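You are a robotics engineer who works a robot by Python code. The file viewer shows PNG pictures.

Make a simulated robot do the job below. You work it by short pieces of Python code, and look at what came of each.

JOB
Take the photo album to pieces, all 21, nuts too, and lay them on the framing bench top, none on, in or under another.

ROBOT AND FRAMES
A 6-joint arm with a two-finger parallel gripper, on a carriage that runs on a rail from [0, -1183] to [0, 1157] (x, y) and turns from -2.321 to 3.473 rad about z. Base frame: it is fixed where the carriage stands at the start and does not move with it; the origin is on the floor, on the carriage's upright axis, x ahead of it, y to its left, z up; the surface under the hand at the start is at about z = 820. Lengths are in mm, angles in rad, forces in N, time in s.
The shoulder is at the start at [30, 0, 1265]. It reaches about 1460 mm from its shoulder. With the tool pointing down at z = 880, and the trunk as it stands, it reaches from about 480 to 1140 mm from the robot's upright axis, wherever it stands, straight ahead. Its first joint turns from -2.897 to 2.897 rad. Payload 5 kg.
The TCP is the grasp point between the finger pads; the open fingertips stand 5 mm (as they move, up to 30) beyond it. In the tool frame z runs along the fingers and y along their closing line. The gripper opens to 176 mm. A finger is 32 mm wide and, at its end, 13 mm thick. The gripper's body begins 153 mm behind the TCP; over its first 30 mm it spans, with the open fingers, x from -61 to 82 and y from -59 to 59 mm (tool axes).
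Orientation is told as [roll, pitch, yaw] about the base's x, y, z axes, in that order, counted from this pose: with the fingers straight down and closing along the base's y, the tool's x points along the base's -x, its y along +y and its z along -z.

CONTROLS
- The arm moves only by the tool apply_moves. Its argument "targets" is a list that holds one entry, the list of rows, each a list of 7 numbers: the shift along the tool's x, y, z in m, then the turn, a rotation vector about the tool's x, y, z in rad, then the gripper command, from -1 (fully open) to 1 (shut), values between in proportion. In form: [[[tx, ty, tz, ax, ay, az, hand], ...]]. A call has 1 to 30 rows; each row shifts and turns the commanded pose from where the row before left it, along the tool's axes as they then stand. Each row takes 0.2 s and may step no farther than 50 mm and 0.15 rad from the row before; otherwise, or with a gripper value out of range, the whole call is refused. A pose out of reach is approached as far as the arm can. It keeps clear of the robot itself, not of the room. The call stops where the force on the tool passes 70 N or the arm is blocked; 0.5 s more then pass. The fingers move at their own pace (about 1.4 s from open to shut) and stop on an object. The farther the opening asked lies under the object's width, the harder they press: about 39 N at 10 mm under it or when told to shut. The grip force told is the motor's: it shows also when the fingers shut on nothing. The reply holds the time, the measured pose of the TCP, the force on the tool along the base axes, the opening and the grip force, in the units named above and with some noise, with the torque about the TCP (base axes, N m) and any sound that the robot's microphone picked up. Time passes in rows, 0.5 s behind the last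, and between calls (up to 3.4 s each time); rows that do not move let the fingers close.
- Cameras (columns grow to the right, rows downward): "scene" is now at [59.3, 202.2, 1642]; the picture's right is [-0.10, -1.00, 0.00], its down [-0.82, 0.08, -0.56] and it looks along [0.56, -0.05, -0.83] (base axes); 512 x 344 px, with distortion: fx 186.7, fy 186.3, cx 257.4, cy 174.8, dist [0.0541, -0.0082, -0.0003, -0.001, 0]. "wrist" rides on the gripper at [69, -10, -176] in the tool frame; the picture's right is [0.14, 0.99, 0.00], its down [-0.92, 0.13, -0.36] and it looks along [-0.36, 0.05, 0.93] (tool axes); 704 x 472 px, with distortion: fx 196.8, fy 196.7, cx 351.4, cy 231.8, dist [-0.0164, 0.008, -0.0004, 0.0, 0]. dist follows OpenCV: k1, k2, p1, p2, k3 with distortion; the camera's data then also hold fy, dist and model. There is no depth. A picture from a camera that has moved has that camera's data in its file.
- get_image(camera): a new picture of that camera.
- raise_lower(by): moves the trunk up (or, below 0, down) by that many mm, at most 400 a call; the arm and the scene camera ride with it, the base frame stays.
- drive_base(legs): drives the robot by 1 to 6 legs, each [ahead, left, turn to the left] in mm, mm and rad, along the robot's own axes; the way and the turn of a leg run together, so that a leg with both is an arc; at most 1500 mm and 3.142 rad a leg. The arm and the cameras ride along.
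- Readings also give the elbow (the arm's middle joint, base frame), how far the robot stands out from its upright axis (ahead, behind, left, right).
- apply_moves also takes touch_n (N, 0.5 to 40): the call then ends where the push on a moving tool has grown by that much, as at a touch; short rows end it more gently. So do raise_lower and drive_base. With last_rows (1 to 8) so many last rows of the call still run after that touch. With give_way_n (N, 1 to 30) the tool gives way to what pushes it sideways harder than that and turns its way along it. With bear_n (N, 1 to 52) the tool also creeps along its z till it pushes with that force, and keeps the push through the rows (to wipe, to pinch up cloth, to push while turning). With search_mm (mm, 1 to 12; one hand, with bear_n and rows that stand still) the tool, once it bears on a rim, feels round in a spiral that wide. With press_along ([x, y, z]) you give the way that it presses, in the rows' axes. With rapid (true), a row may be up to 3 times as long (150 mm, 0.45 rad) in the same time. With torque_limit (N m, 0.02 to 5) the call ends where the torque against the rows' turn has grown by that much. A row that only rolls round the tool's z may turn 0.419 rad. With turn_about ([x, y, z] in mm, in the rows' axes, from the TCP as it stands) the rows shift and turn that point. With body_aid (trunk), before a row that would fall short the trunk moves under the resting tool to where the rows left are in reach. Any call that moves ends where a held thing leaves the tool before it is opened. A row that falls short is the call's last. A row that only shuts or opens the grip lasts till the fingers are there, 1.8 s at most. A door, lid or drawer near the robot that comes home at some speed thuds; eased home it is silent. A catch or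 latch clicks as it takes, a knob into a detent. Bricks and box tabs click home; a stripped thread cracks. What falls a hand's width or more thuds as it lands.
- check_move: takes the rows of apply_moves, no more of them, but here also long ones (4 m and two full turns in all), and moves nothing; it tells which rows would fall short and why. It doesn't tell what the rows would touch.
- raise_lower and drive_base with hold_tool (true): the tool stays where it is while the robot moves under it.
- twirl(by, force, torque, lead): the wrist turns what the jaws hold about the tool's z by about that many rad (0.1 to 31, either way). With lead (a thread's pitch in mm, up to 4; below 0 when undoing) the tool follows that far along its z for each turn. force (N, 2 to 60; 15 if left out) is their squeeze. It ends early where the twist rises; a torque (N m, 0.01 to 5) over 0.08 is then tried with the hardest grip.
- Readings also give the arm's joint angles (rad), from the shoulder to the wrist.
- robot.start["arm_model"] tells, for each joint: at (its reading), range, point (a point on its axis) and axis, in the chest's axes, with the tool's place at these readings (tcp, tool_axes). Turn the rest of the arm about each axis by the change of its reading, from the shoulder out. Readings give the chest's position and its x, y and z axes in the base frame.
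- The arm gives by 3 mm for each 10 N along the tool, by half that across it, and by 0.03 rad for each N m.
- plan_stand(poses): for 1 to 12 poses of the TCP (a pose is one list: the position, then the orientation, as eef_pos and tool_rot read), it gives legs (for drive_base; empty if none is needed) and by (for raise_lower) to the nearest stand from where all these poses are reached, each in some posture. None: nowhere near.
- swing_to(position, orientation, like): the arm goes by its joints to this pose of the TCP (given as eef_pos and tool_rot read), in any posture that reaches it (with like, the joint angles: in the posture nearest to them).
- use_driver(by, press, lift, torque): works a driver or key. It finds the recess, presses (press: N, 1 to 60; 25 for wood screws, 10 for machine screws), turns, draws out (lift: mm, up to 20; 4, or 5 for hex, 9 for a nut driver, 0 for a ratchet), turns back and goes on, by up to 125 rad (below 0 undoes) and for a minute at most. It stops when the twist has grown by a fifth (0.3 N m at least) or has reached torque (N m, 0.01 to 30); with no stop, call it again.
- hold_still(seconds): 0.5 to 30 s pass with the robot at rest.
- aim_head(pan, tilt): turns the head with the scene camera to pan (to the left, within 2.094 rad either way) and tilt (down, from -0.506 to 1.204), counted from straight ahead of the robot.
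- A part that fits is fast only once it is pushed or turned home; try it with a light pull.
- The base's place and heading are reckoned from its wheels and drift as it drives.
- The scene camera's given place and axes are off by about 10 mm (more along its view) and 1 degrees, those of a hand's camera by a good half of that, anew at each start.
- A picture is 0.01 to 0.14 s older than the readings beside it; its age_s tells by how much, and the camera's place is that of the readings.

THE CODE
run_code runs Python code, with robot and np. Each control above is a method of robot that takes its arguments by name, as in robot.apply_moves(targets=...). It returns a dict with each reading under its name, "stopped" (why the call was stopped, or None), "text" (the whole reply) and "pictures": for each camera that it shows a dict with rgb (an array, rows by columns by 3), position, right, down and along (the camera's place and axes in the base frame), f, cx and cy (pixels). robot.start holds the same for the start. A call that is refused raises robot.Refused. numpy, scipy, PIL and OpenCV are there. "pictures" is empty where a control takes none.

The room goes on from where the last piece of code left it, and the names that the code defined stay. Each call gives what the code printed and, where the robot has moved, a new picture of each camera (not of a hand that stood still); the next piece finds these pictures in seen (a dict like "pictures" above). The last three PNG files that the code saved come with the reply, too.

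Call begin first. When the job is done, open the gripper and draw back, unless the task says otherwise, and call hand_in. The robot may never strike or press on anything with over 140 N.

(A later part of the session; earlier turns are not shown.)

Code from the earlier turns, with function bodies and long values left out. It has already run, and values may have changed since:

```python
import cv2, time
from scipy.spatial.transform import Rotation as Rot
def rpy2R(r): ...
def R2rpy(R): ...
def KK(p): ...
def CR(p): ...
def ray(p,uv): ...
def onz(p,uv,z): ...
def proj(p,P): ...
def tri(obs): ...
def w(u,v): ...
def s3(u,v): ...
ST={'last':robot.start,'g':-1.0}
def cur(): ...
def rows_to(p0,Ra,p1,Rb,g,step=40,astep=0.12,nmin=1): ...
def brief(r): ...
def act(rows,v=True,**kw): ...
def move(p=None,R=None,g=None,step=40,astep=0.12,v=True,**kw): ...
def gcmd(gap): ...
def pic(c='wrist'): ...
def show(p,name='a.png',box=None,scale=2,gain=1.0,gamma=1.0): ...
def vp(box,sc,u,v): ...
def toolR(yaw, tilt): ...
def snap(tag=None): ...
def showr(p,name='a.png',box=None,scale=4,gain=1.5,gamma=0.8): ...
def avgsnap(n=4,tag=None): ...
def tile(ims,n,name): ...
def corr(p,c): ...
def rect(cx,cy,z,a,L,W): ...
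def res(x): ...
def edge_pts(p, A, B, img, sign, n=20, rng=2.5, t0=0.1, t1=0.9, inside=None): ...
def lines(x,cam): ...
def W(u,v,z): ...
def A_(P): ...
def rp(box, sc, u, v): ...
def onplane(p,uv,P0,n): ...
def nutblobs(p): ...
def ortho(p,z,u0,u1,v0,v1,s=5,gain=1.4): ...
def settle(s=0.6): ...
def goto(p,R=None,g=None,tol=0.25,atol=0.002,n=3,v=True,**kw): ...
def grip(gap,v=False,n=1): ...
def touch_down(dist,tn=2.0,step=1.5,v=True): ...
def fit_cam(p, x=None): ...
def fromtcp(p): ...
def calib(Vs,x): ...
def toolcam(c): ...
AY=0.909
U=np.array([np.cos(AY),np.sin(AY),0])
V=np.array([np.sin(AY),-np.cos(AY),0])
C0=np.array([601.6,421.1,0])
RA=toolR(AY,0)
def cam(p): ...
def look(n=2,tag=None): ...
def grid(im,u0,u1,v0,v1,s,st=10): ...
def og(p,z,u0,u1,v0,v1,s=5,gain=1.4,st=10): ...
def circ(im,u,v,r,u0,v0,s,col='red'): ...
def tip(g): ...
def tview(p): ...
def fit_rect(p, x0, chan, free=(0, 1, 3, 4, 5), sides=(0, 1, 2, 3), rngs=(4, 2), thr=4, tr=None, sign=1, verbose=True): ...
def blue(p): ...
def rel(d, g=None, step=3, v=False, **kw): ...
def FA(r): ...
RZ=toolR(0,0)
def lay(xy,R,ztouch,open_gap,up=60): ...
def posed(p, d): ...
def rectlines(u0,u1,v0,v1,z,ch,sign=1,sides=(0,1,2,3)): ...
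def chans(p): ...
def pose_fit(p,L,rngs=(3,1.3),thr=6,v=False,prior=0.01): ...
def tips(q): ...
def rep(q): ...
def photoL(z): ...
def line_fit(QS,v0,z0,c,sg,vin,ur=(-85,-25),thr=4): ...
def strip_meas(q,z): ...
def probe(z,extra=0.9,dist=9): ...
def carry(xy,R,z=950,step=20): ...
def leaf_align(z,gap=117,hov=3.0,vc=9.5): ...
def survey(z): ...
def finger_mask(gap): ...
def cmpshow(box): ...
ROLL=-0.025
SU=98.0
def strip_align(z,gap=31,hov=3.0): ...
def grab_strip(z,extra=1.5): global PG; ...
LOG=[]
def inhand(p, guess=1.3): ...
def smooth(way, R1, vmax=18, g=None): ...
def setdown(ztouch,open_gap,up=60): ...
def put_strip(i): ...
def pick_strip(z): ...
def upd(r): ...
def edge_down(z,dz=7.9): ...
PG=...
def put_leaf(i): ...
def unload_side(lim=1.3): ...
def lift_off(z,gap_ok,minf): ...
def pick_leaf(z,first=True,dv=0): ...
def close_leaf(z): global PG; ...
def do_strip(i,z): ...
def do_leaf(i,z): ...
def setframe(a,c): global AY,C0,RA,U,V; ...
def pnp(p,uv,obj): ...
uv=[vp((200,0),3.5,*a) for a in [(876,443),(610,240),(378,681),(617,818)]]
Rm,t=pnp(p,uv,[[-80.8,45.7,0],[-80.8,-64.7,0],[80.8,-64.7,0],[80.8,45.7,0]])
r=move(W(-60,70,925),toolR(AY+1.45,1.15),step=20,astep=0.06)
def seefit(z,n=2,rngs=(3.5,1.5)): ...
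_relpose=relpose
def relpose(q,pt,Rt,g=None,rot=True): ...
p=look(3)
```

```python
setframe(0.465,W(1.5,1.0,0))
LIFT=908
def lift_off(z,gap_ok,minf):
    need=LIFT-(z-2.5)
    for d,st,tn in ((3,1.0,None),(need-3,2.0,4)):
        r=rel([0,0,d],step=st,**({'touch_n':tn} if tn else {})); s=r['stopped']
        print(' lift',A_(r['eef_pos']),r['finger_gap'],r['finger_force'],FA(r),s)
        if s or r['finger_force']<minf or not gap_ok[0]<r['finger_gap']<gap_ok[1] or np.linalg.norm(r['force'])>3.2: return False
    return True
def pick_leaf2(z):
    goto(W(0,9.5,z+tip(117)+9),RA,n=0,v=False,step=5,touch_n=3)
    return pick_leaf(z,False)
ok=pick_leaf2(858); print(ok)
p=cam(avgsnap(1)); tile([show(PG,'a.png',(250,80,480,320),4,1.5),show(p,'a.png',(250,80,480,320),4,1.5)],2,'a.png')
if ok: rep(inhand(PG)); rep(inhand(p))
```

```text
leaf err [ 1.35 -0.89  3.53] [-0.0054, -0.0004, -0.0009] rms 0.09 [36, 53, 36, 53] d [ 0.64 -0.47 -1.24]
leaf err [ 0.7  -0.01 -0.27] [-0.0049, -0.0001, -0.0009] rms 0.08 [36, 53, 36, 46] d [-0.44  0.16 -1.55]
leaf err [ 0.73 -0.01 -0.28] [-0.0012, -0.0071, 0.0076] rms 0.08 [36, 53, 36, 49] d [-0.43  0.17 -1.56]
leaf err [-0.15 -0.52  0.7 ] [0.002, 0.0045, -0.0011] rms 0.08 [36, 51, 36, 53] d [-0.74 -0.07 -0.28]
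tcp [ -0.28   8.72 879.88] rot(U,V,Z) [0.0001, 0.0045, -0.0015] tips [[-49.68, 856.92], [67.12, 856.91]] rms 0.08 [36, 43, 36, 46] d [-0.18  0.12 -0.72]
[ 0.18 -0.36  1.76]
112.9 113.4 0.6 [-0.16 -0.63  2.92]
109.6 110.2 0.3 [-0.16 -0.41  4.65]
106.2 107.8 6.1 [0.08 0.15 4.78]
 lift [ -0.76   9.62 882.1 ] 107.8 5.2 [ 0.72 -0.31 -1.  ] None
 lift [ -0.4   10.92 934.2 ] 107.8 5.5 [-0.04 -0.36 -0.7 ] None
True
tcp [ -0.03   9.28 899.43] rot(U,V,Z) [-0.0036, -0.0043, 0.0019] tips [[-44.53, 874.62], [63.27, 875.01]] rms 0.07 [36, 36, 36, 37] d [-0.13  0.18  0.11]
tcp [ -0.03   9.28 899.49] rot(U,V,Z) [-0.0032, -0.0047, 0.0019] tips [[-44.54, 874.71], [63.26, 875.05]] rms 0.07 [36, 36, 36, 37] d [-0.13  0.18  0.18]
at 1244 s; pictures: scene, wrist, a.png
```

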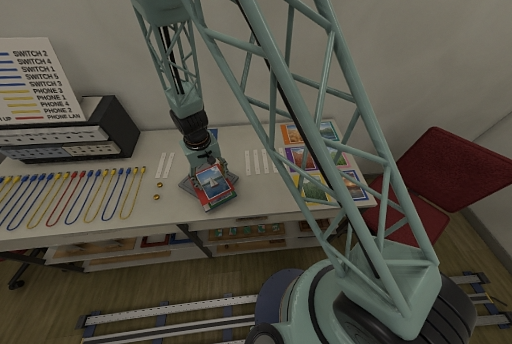

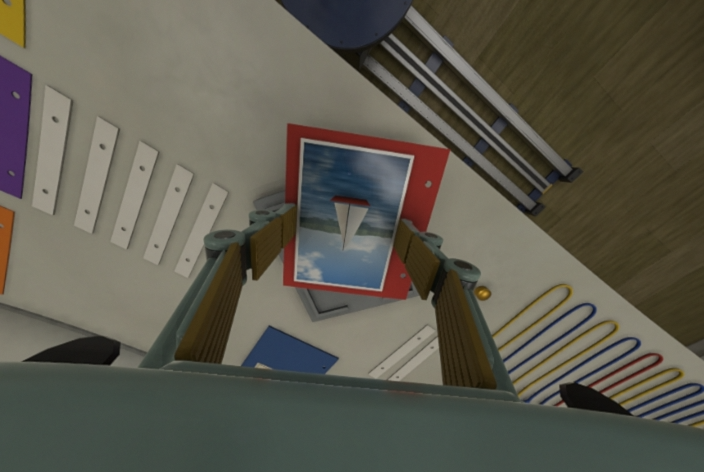

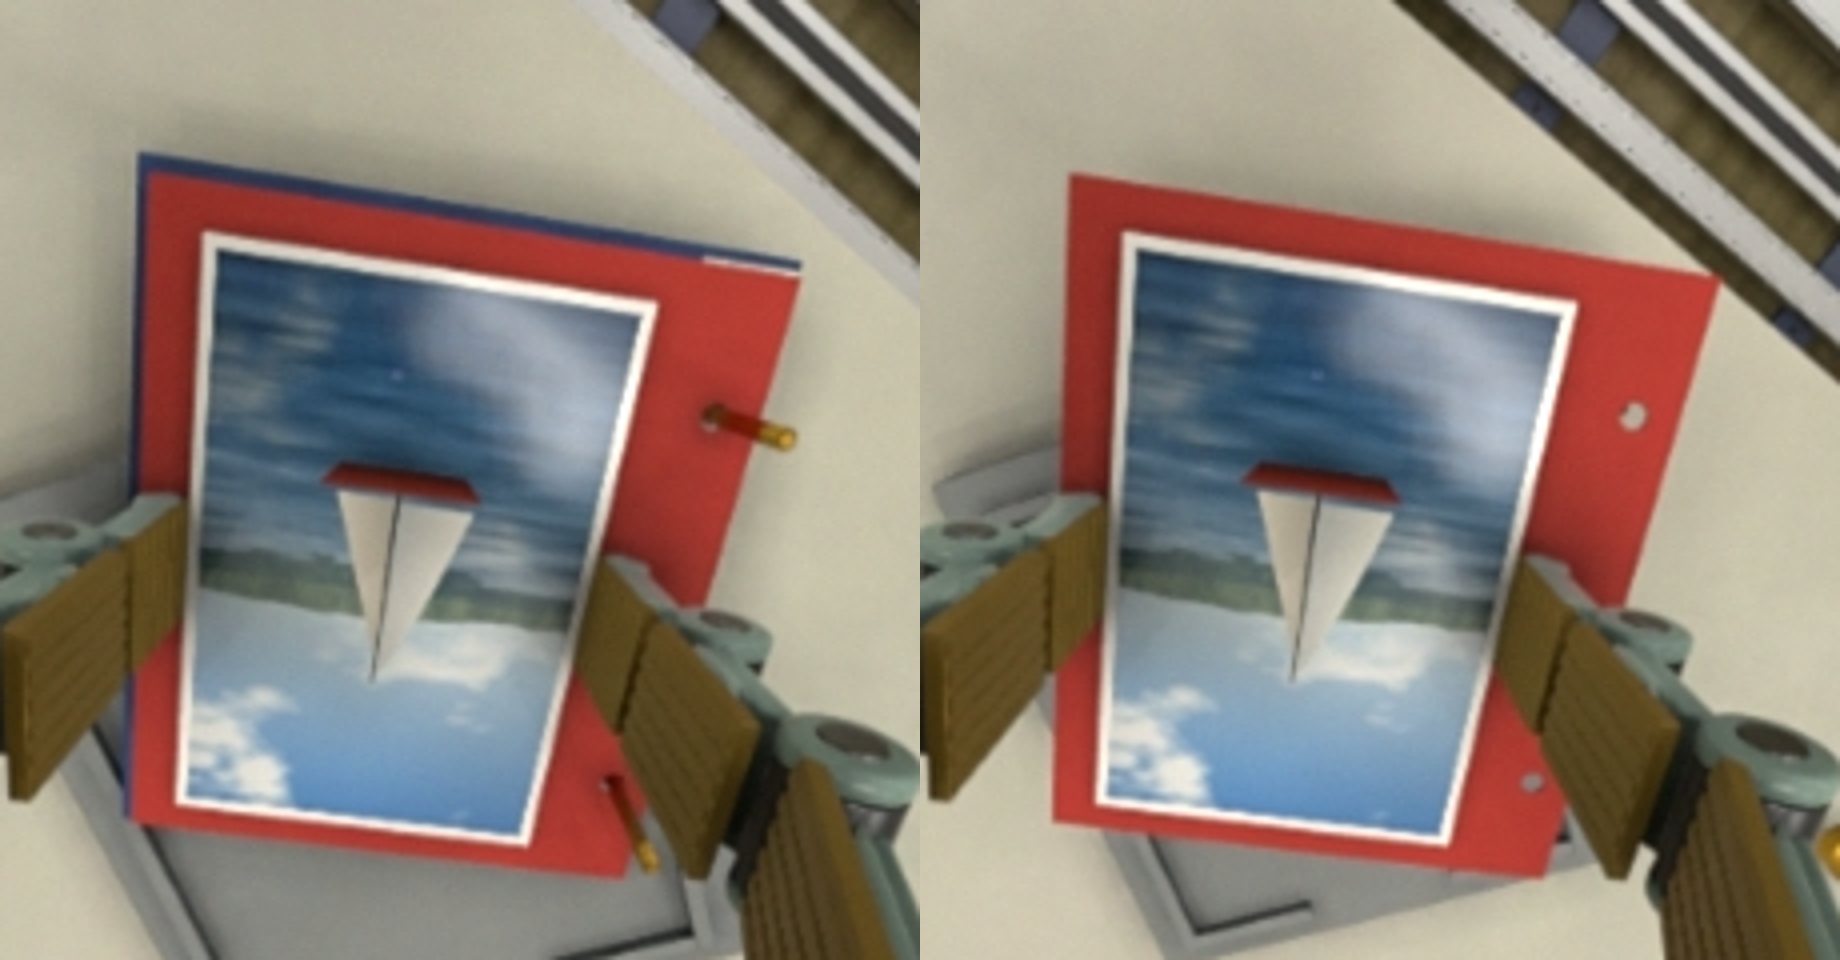

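```python
print(put_leaf(6)); show(look(1),'b.png',None,1,1.2)
move([900,80,950],v=False); move(W(0,9.5,950),RA,g=gcmd(150),v=False); goto(W(0,9.5,935),RA,n=0)
p=look(3); x=fit_rect(p,[0,9.5,854,0,161.6,110.4],chans(p)['min'],free=(0,1,2,3),rngs=(4,2,1.3))
og(p,854,-125,125,-110,110,4).save('a.png')
```

```text
at [921.6, 76.3, 863.3] 107.8 5.6 None
down [922.2, 75.0, 845.9] [-1.1, -0.3, -0.2] 107.8 5.2 True
True
t 1261.8 pos [545.7, 384.1, 936.0] rot [0.011, 0.003, 0.464] F [0.2, 0.0, -0.2] T [0.01, 0.0, 0.03] gap 149.1 ff 0.1 stop None
rect [-0.652, 9.587, 854.821, 0.007, 161.6, 110.4] rms 0.09 [(0, 21), (1, 21), (2, 21), (3, 21)]
at 1262 s; pictures: scene, wrist, b.png, a.png
```

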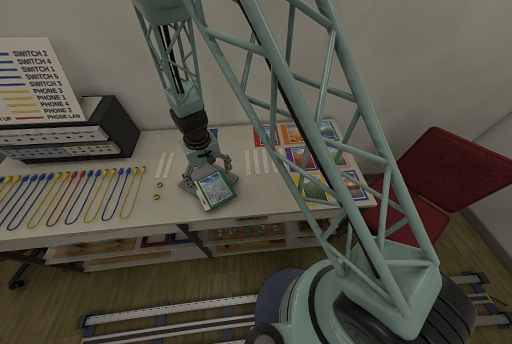

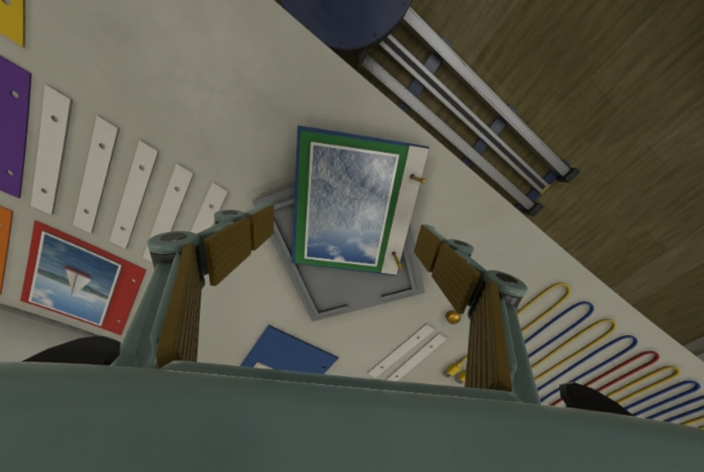

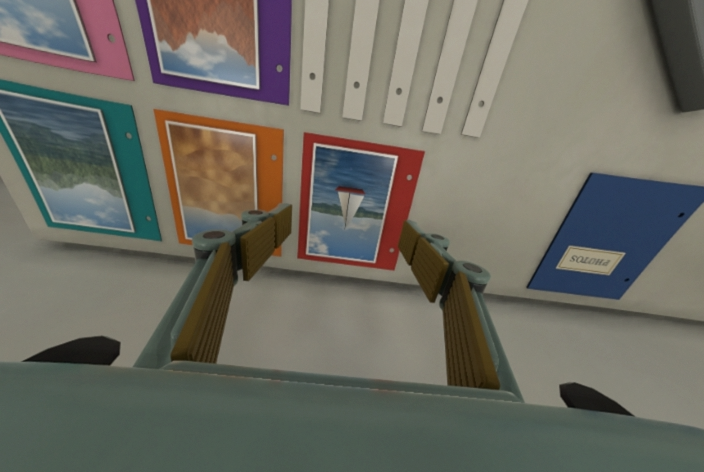

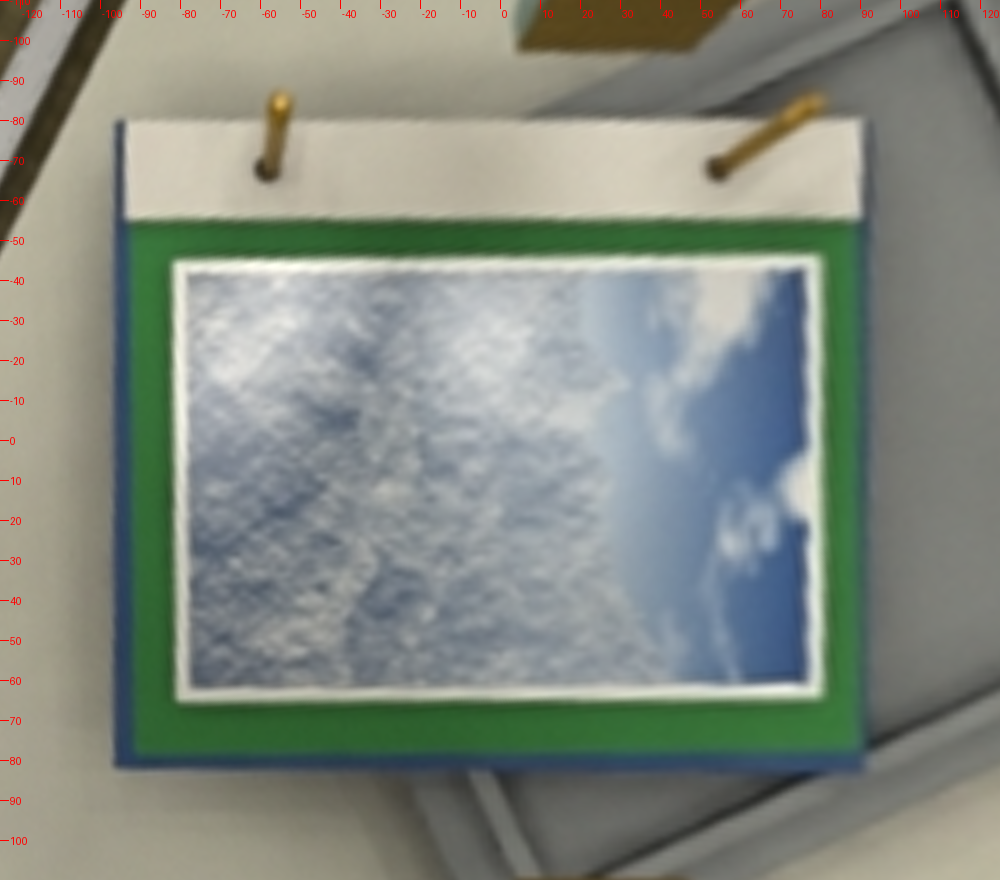

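```python
move(W(0,40,990),toolR(AY+1.5708,0.3),g=-1,v=False)
move(W(-10,120,960),toolR(AY+1.5708,0.8),v=False)
tg=W(-25,55,908); R=toolR(AY+1.5708,1.33)
print(robot.check_move(targets=[rows_to(*cur(),tg,R,-1)])['text'])
move(W(-25,60,930),toolR(AY+1.5708,1.2),step=15,astep=0.06)
r=move(tg,R,step=6,astep=0.03,touch_n=4)
p=look(4,'fore6'); showr(p,'a.png',(190,70,510,220),6,1.8,0.8); PF=p; print(p['position'])
```

```text
would fall short: row 3, 4, 5 (row 3: joint 6 at its end (1 is at the shoulder); short by 16.0 mm and 0.087 rad; another posture of the arm reaches the last pose; with body_aid the robot looks for a place from which the rows are in reach)
  !! {'out of reach, approached as far as the arm can': 'row 5 (row 5: joint 6 at its end (1 is at the shoulder); short by 11.0 mm and 0.052 rad)'}
t 1268.4 pos [565.9, 308.3, 943.3] rot [0.023, -1.02, 2.014] F [0.6, 0.1, 0.3] T [0.01, 0.03, 0.04] gap 175.5 ff 0.1 stop None
  !! {'out of reach, approached as far as the arm can': 'row 3 (row 3: joint 6 at its end (1 is at the shoulder); short by 6.0 mm and 0.035 rad)'}
t 1269.2 pos [562.9, 312.6, 937.4] rot [0.053, -1.075, 1.995] F [-1.2, 1.3, -0.5] T [-0.02, -0.03, -0.05] gap 175.5 ff 0.0 stop None
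[656.56 143.39 961.33]
at 1270 s; pictures: scene, wrist, a.png
```

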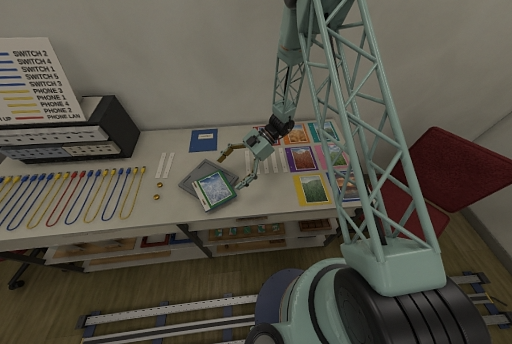

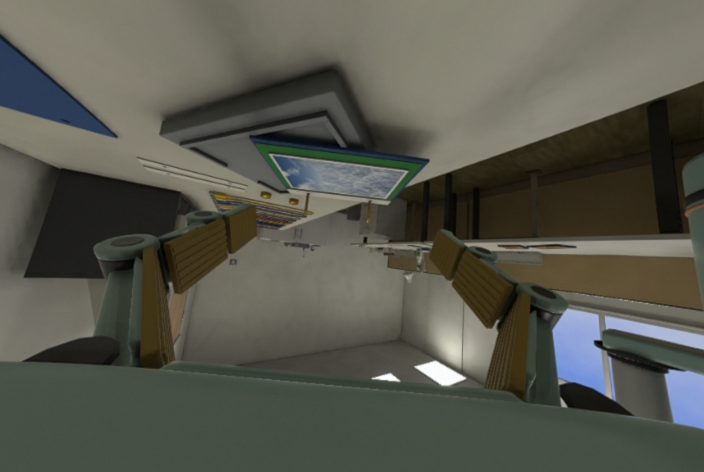

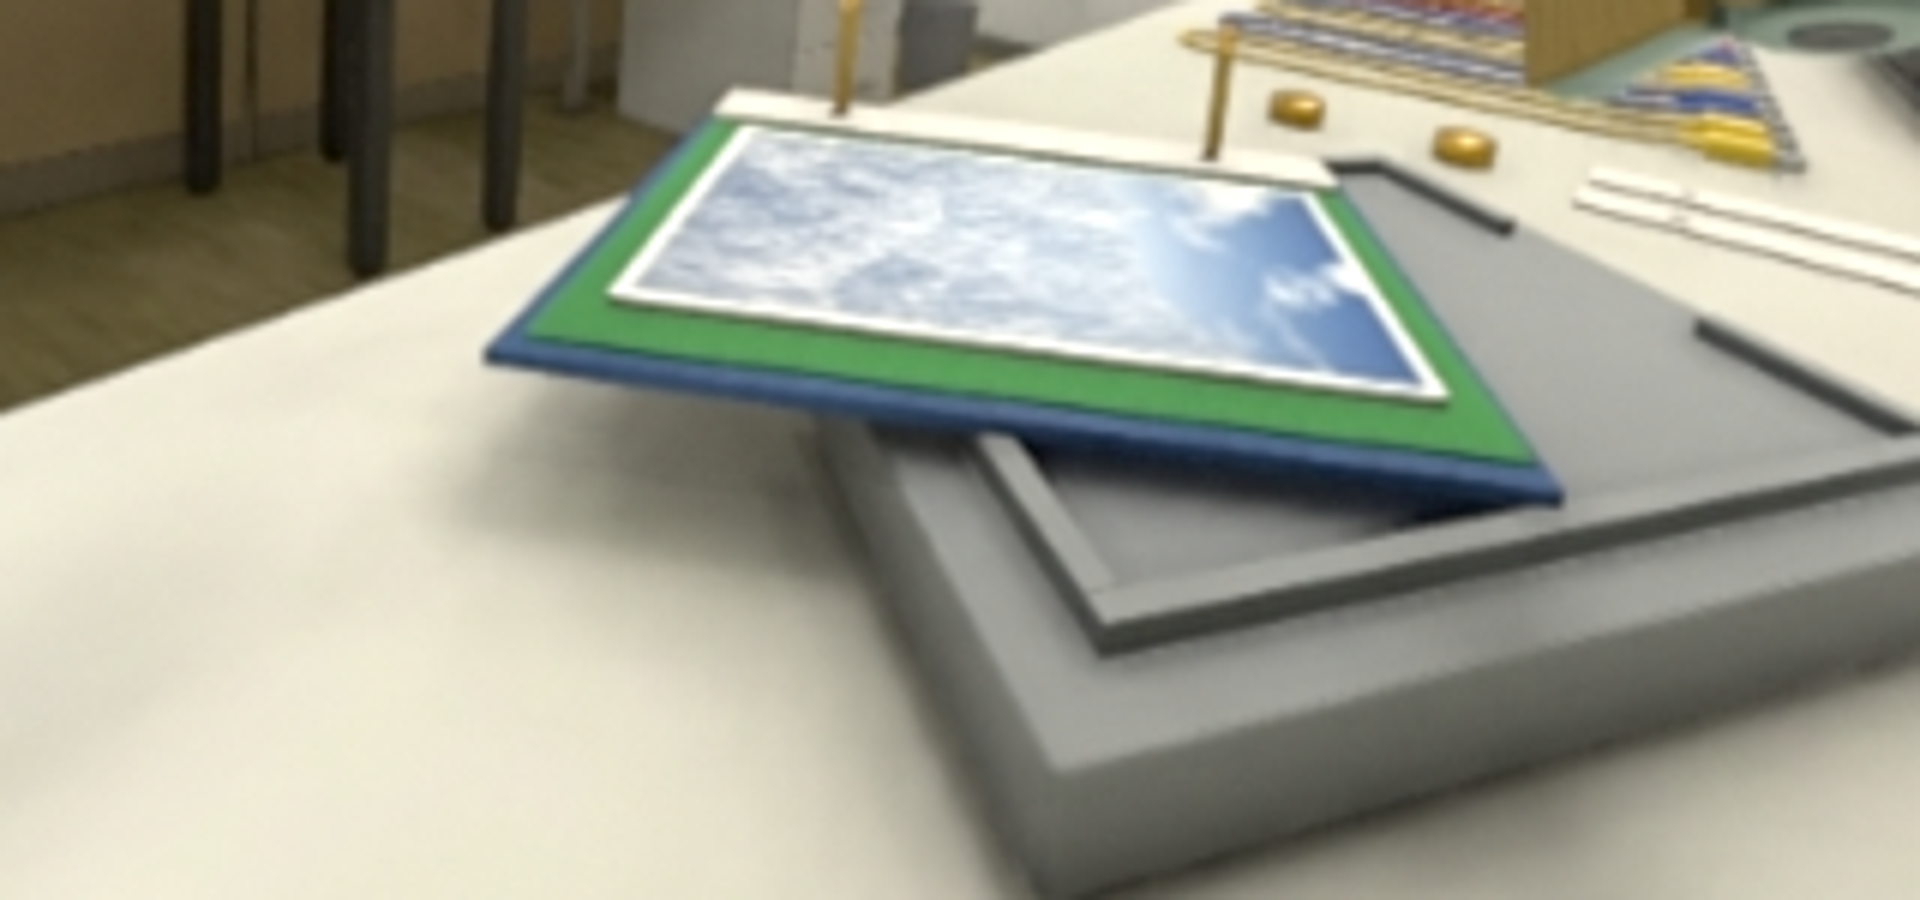

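```python
move(W(-10,100,990),toolR(AY+1.5708,0.5),step=20,astep=0.1,v=False)
move(W(-30,0,960),RA,v=False)
print(robot.check_move(targets=[rows_to(*cur(),np.array([486,150,830.]),RZ,ST['g'],step=2000,astep=3)])['text'])
goto(W(-30,0,885),RA,n=0,step=10)
z=854.4
q=seefit(z,3); rep(q)
xc=fit_rect(q,[-1.5,0.5,849,0,190,164],blue(q),free=(0,1,3,5),sides=(0,1,2),rngs=(3,1.5),sign=1,tr={1:[(0.55,0.94),(0.04,0.2)]})
og(q,849,-125,125,-115,115,4).save('a.png')
```

```text
every row is in reach
t 1277.8 pos [514.3, 379.4, 884.7] rot [0.0, 0.002, 0.466] F [0.8, 0.0, 0.4] T [-0.02, 0.0, 0.01] gap 175.5 ff 0.1 stop None
tcp [-31.18  -1.72 884.81] rot(U,V,Z) [-0.0055, -0.0057, -0.0032] tips [[-89.44, 879.52], [86.05, 880.48]] rms 0.07 [36, 53, 36, 53] d [-1.88  1.1   0.11]
rect [-1.463, 12.53, 849.0, -0.009, 190.0, 142.632] rms 0.10 [(0, 21), (1, 9), (1, 4)]
at 1278 s; pictures: scene, wrist, a.png
```

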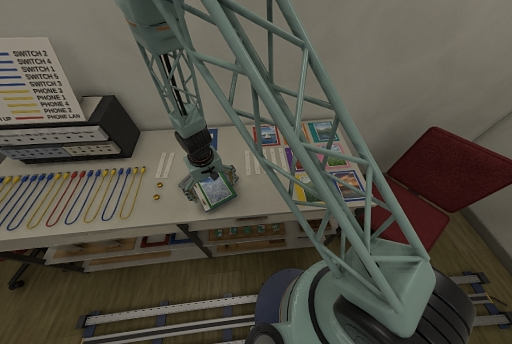

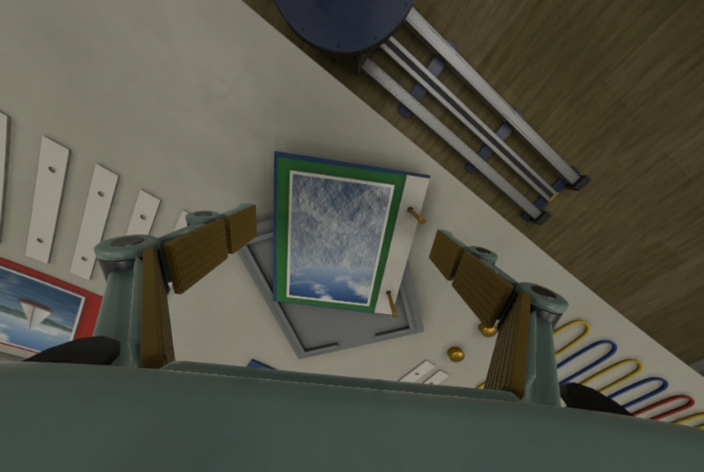

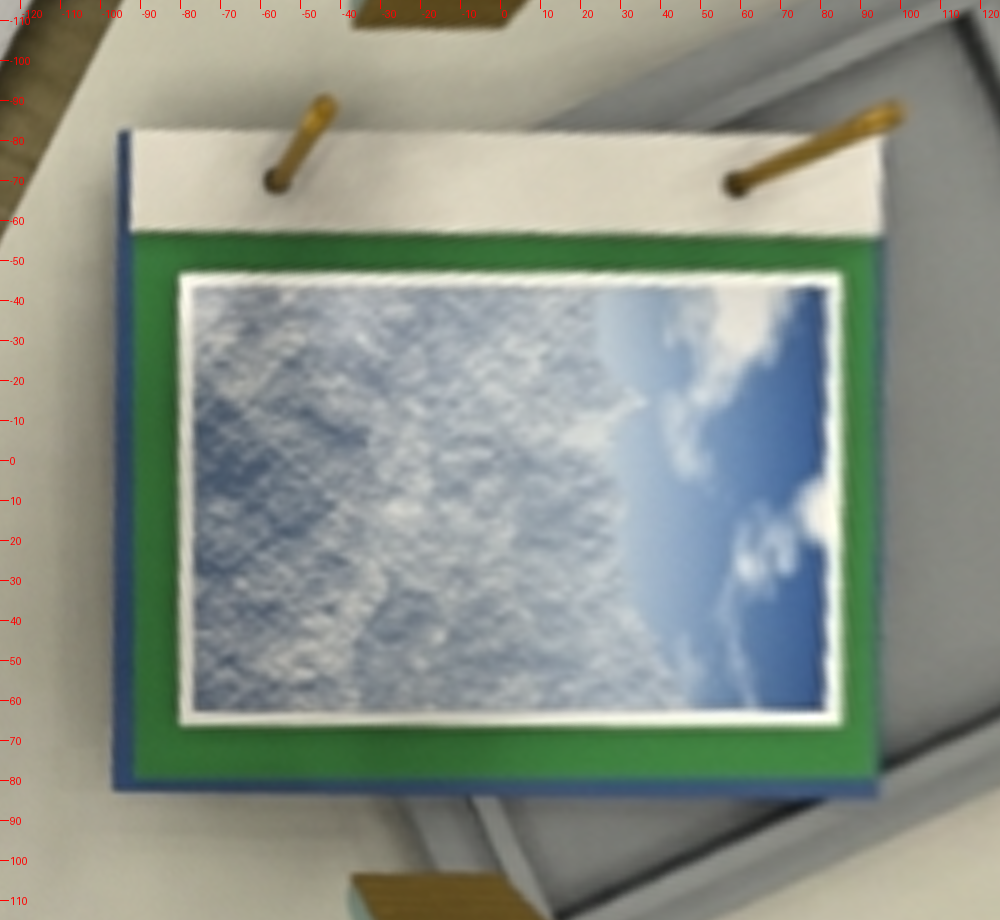

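```python
Rt=toolR(AY-0.009,0)
relpose(q,W(-31,0.3,868),Rt); q=seefit(z); rep(q)
relpose(q,W(-31,0.3,864),Rt); q=seefit(z); rep(q)
r=rel([0,0,855.4-A_(q['tcp'])[2]],step=1.5,touch_n=3,v=True); q=seefit(z); rep(q)
if not r['stopped']:
    for g in (168,164.5,161,157.5):
        grip(g); r=settle(); print(g,r['finger_gap'],r['finger_force'],FA(r))
    PG=look(1)
    if r['finger_force']>8:
        r=rel([0,0,10],step=1.5,touch_n=5); r=settle(2); print(r['finger_gap'],r['finger_force'],FA(r),r['wrist_torque'])
p=look(); tile([show(PG,'a.png',(230,100,490,350),3.5,1.5),show(p,'a.png',(230,100,490,350),3.5,1.5)],2,'a.png')
```

```text
tcp [-31.41   1.14 867.29] rot(U,V,Z) [-0.0049, -0.0029, -0.0099] tips [[-86.59, 862.04], [88.9, 862.9]] rms 0.06 [36, 53, 36, 53] d [-0.7   0.84 -0.71]
tcp [-30.95   0.36 864.39] rot(U,V,Z) [-0.0031, -0.0043, -0.009] tips [[-87.38, 859.3], [88.12, 859.85]] rms 0.07 [36, 53, 36, 53] d [-0.64 -0.35 -0.41]
t 1283.2 pos [515.0, 377.7, 855.6] rot [0.001, 0.0, 0.463] F [0.0, -0.2, 0.7] T [-0.01, -0.03, 0.01] gap 175.5 ff 0.0 stop None
tcp [-30.83   0.33 855.18] rot(U,V,Z) [-0.0031, -0.0032, -0.0096] tips [[-87.4, 850.09], [88.09, 850.63]] rms 0.06 [36, 53, 36, 53] d [-1.24  1.13 -0.32]
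168 167.8 0.0 [0.22 0.17 0.15]
164.5 164.8 0.1 [ 0.18 -0.39 -0.28]
161 161.9 2.9 [-0.2  -0.08 -0.33]
157.5 161.9 14.0 [ 0.02 -0.29  1.2 ]
161.9 14.0 [-0.16  0.01 -1.64] [-0.05, 0.03, 0.0]
at 1294 s; pictures: scene, wrist, a.png
```

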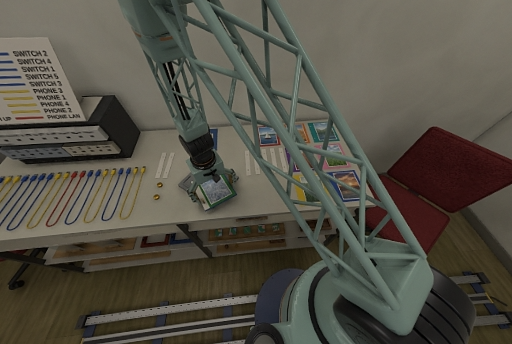

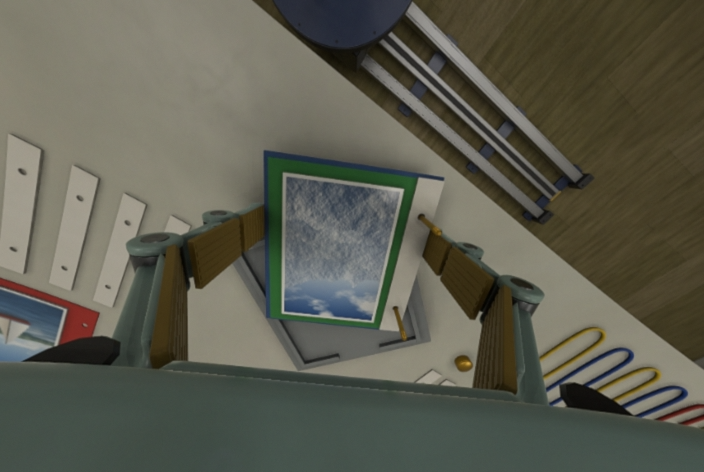

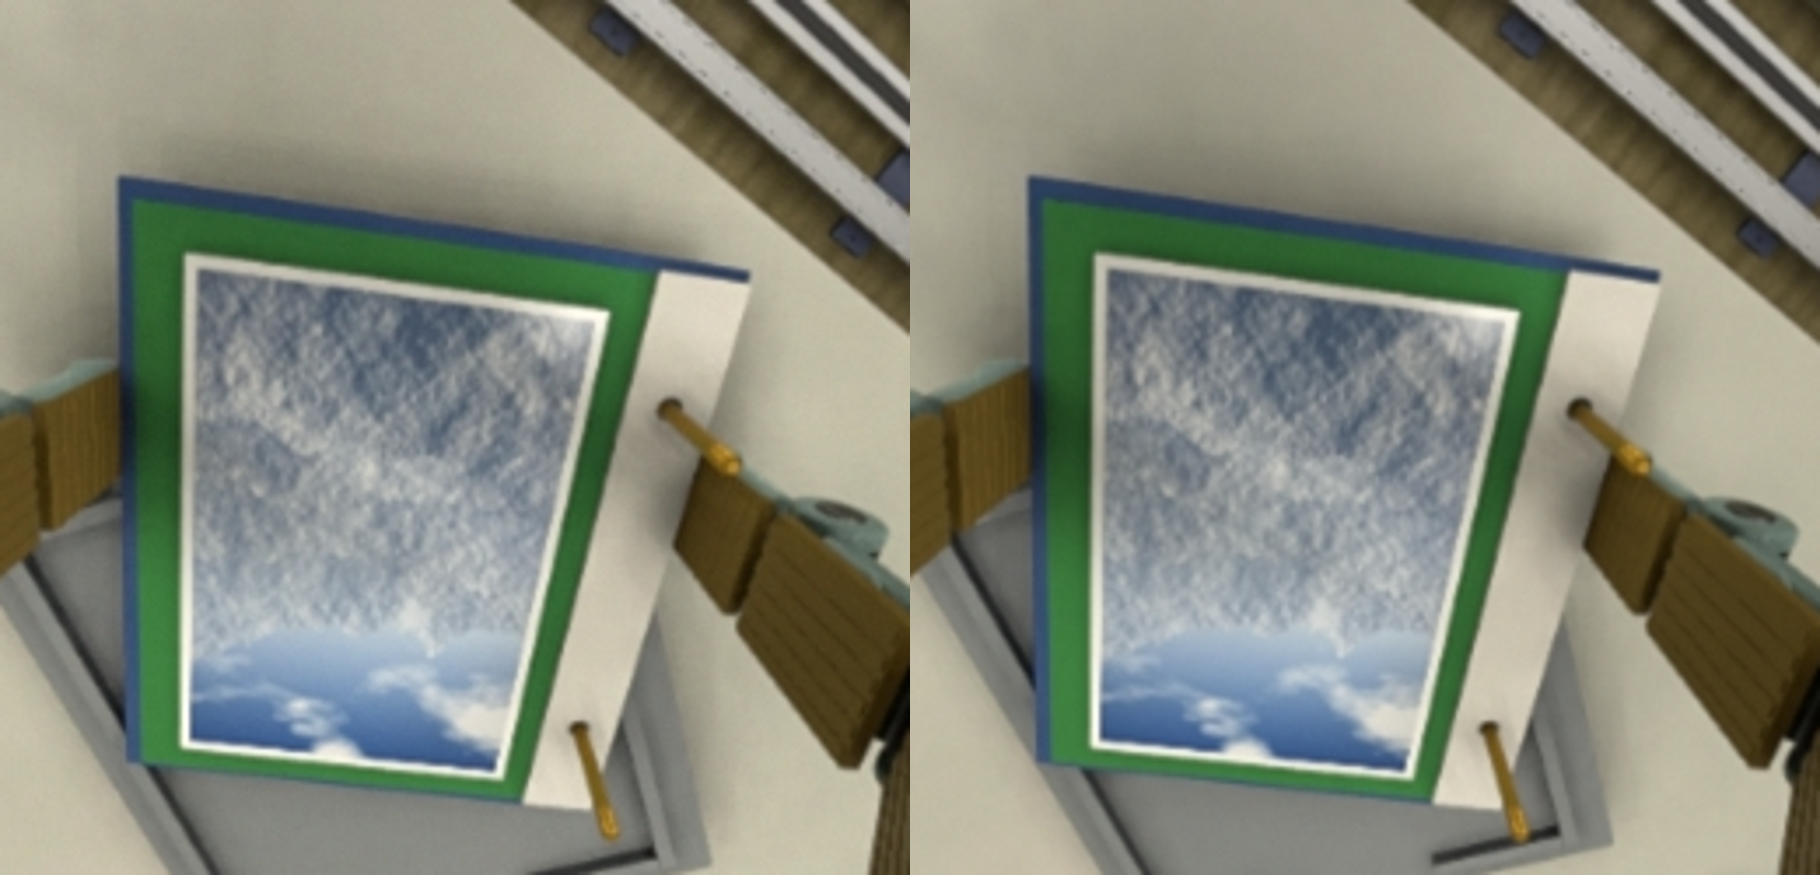

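```python
rel([0,0,10],step=3)
z0=cur()[0][2]
r=smooth([[490,160,z0],[486,145,z0],[486,140,845]],RZ,vmax=14)
if r['finger_force']>8 and not r['stopped']:
    setdown(820+tip(162),175,up=80)
p=look(3); show(p,'a.png',None,2,1.3)
```

```text
at [486.5, 141.7, 845.5] 161.9 13.4 None
down [485.3, 142.0, 831.2] [0.1, 0.2, -0.7] 161.9 13.8 True
at 1308 s; pictures: scene, wrist, a.png
```

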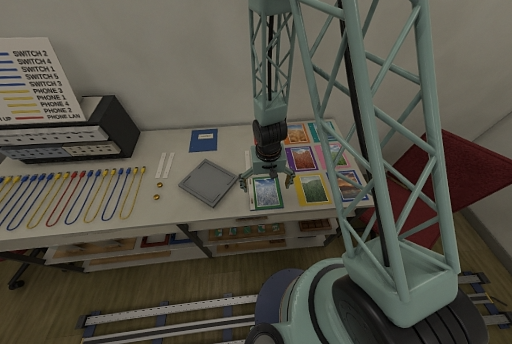

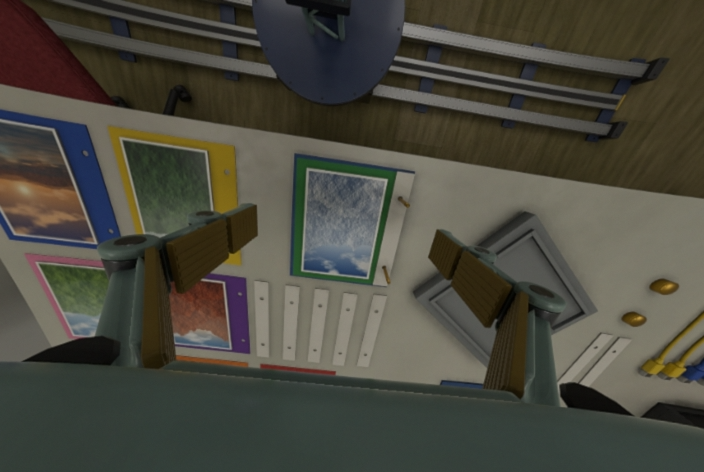

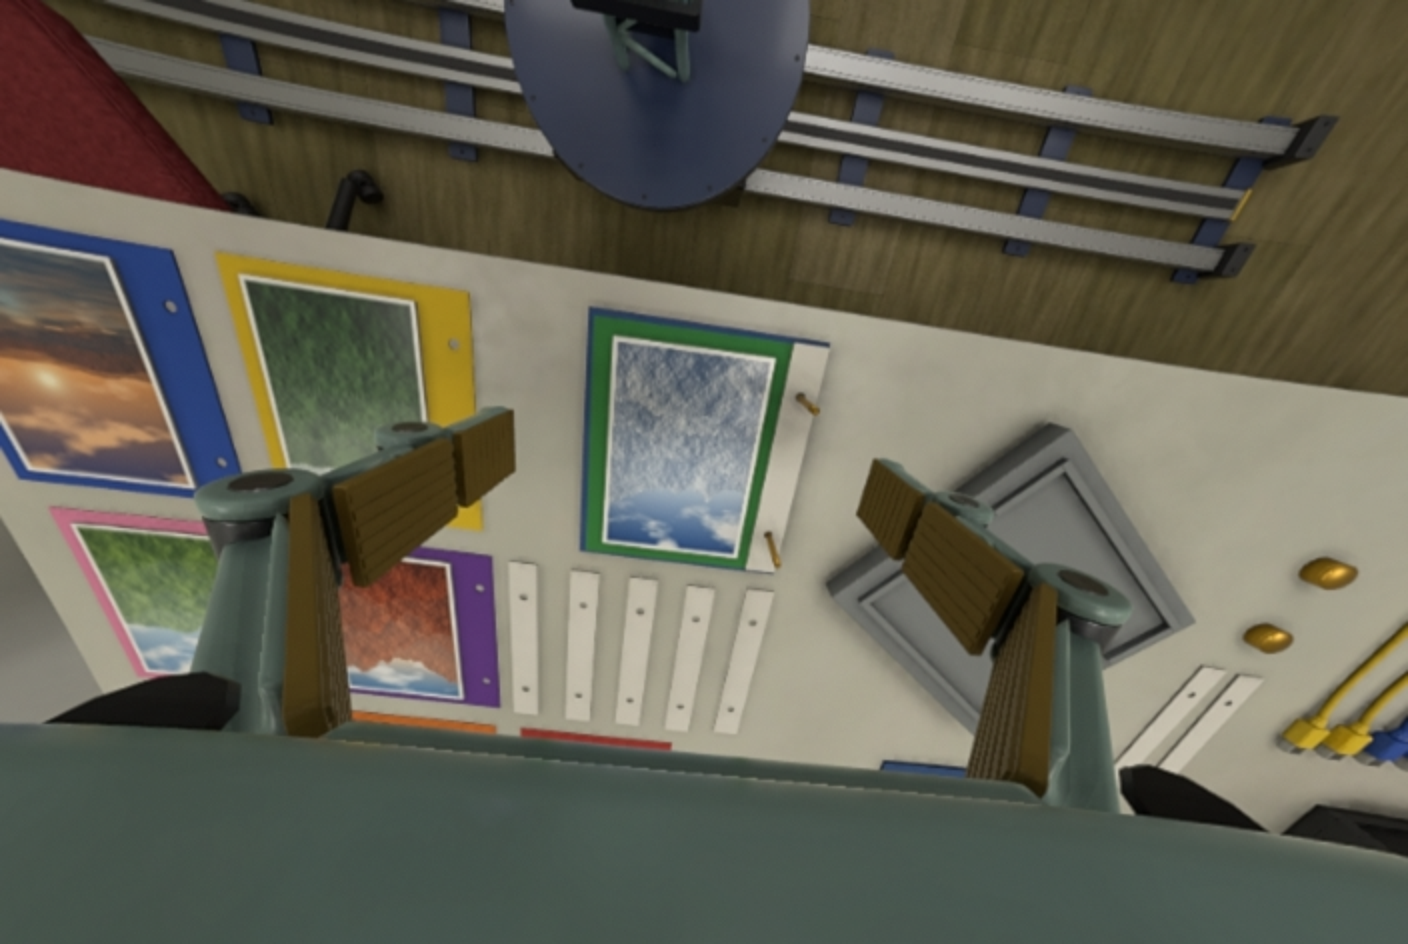

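```python
uv=[(775/2,357/2),(613/2,335/2),(603/2,544/2),(737/2,559/2)]
Rm,t=pnp(p,uv,[[-80.8,45.7,0],[-80.8,-64.7,0],[80.8,-64.7,0],[80.8,45.7,0]]); a=np.arctan2(Rm[1,0],Rm[0,0]); print(t,a)
z=827.2
P=onz(p,uv,z); setframe(a,t); setframe(a,P.mean(0)-V*9.5)
x=fit_rect(p,[0,9.5,z,0,161.6,110.4],chans(p)['min'],free=(0,1,3),rngs=(3,1.3))
setframe(a+x[3],W(x[0],x[1]-9.5,0)); print(AY,C0)
RS=Rot.from_rotvec(U*ROLL).as_matrix()@RA
move(W(SU,-68.7,925),RS,g=gcmd(31),v=False)
goto(W(SU,-68.7,z+tip(31)+14),RS,n=1,v=False,step=10)
r=rel([0,0,-7],touch_n=3)
LIFT=880
ok=grab_strip(z); print(ok); cmpshow((190,0,450,260))
```

```text
[516.48 144.37 826.74] 0.017683143475294053
rect [-0.633, 10.246, 827.2, -0.006, 161.6, 110.4] rms 0.09 [(0, 21), (1, 21), (2, 21), (3, 21)]
0.01133116642341395 [516.21 143.73   0.  ]
strip [0.0088, -67.5723] 24.41 err [ 2.83 -4.6   4.82] [-0.0058, -0.0025, 0.0074] rms 0.08 [14, 52, 36, 53] dz 2.2
strip [0.0092, -67.5644] 24.4 err [-0.24  0.02  0.58] [-0.0037, -0.0025, -0.0011] rms 0.08 [19, 52, 28, 53] dz 1.8
tcp [ 97.65 -67.1  854.82] rot(U,V,Z) [-0.0305, -0.0015, -0.0074] tips [[-81.54, 824.83], [-50.85, 825.76]] rms 0.08 [10, 51, 26, 53] d [2.09 1.73 0.52]
[ 0.4  -0.26  5.14]
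28 27.8 0.1 [0.45 0.59 3.71]
24.9 24.7 0.0 [0.14 0.42 5.61]
21.6 23.7 7.6 [ 0.4  -0.16  3.32]
 lift [ 95.63 -64.29 855.1 ] 23.7 7.7 [-0.41  1.1  -0.4 ] None
 lift [ 94.94 -65.1  907.1 ] 23.7 7.4 [-0.7   0.39  0.2 ] None
True
at 1337 s; pictures: scene, wrist, a.png
```

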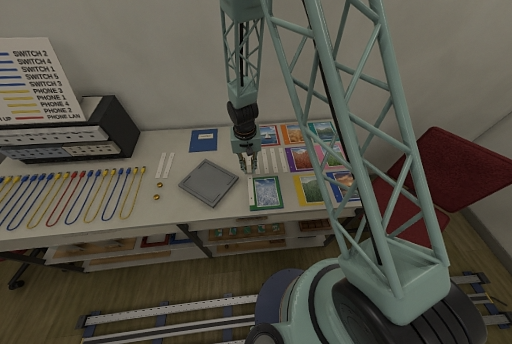

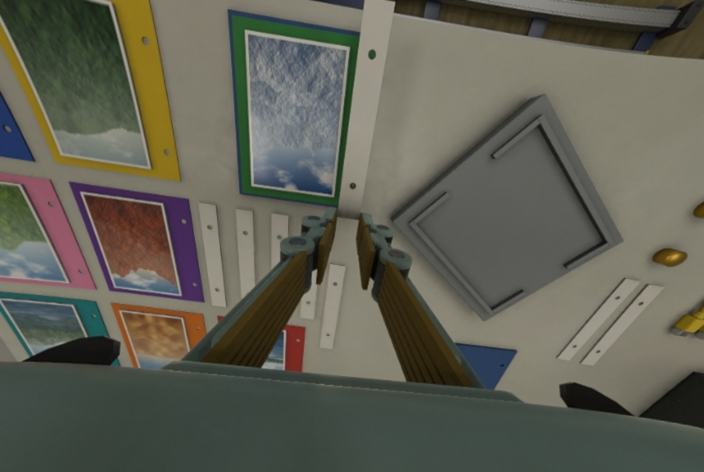

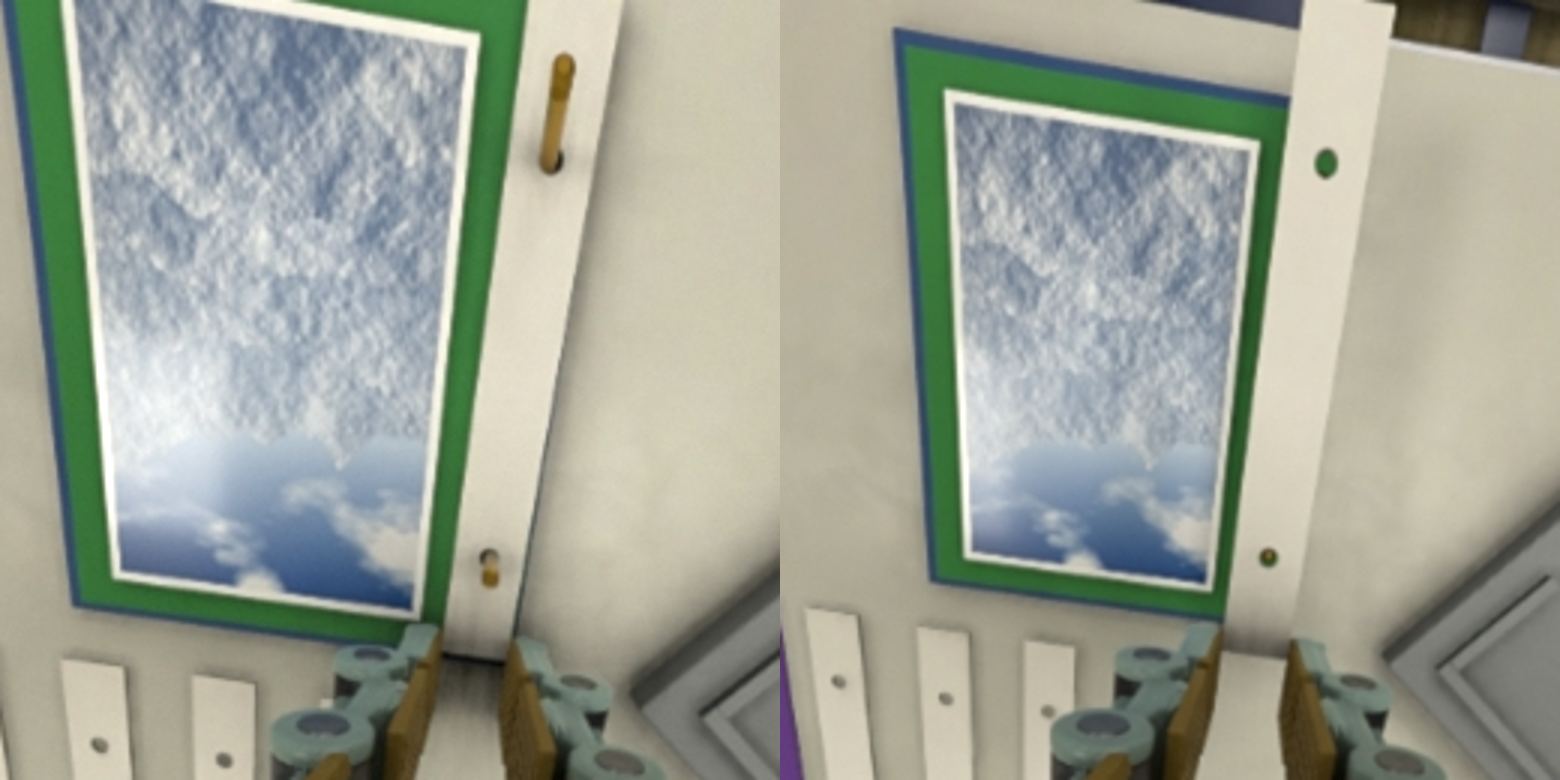

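```python
rel([0,0,8],step=2)
ok=put_strip(7); print(ok); show(look(1),'b.png',None,1,1.2)
if ok:
    move([800,500,950],v=False); move(W(0,9.5,930),RA,g=gcmd(117),v=False)
    goto(W(0,9.5,z+tip(117)+16),RA,n=1,v=False,step=10)
    ok=pick_leaf2(z); print(ok)
    p=cam(avgsnap(1)); tile([show(PG,'a.png',(250,80,480,320),4,1.5),show(p,'a.png',(250,80,480,320),4,1.5)],2,'a.png')
    if ok: rep(inhand(PG)); rep(inhand(p))
```

```text
at [839.1, 599.1, 912.8] 23.7 7.7 None
  at [843.6, 601.1, 862.1] 23.7 7.8 None
down [842.8, 599.7, 848.3] [-1.2, -0.7, -0.4] 23.7 6.9 True
True
  !! {'out of reach, approached as far as the arm can': "row 3 (row 3: the arm can't take that pose from this posture; short by 5.0 mm and 0.0 rad)"}
leaf err [-0.54 -0.64  5.43] [0.0023, -0.0086, 0.0017] rms 0.08 [36, 53, 36, 53] d [0.16 1.16 0.36]
leaf err [-0.32 -0.75 -0.63] [0.0014, 0.0006, 0.0016] rms 0.09 [36, 53, 36, 53] d [ 0.09 -0.13  0.79]
leaf err [ 0.55 -0.4  -0.21] [-0.0028, -0.0005, -0.0038] rms 0.09 [36, 53, 36, 53] d [1.25 0.24 1.11]
tcp [  0.43   8.81 848.93] rot(U,V,Z) [-0.0025, -0.0001, -0.0037] tips [[-49.83, 825.94], [67.57, 826.23]] rms 0.08 [36, 51, 36, 50] d [2.03 1.53 0.73]
[-0.38 -0.63  0.86]
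112.9 113.4 0.8 [0.17 0.74 3.41]
109.6 108.1 2.6 [-0.27  0.06  5.99]
106.2 108.1 6.6 [-0.06  0.51  6.61]
 lift [ -0.24  11.93 851.4 ] 108.1 6.1 [-0.79 -0.51  0.  ] None
 lift [ -1.54  11.41 904.  ] 108.1 6.2 [-0.2 -0.4 -0.7] None
True
tcp [  0.47   9.2  899.39] rot(U,V,Z) [-0.0061, -0.002, -0.0007] tips [[-44.7, 874.5], [63.4, 875.16]] rms 0.07 [36, 37, 36, 37] d [0.46 0.3  0.13]
tcp [  0.49   9.21 899.43] rot(U,V,Z) [-0.0058, -0.0029, -0.0006] tips [[-44.7, 874.55], [63.4, 875.18]] rms 0.07 [36, 37, 36, 37] d [0.49 0.3  0.17]
at 1382 s; pictures: scene, wrist, b.png, a.png
```

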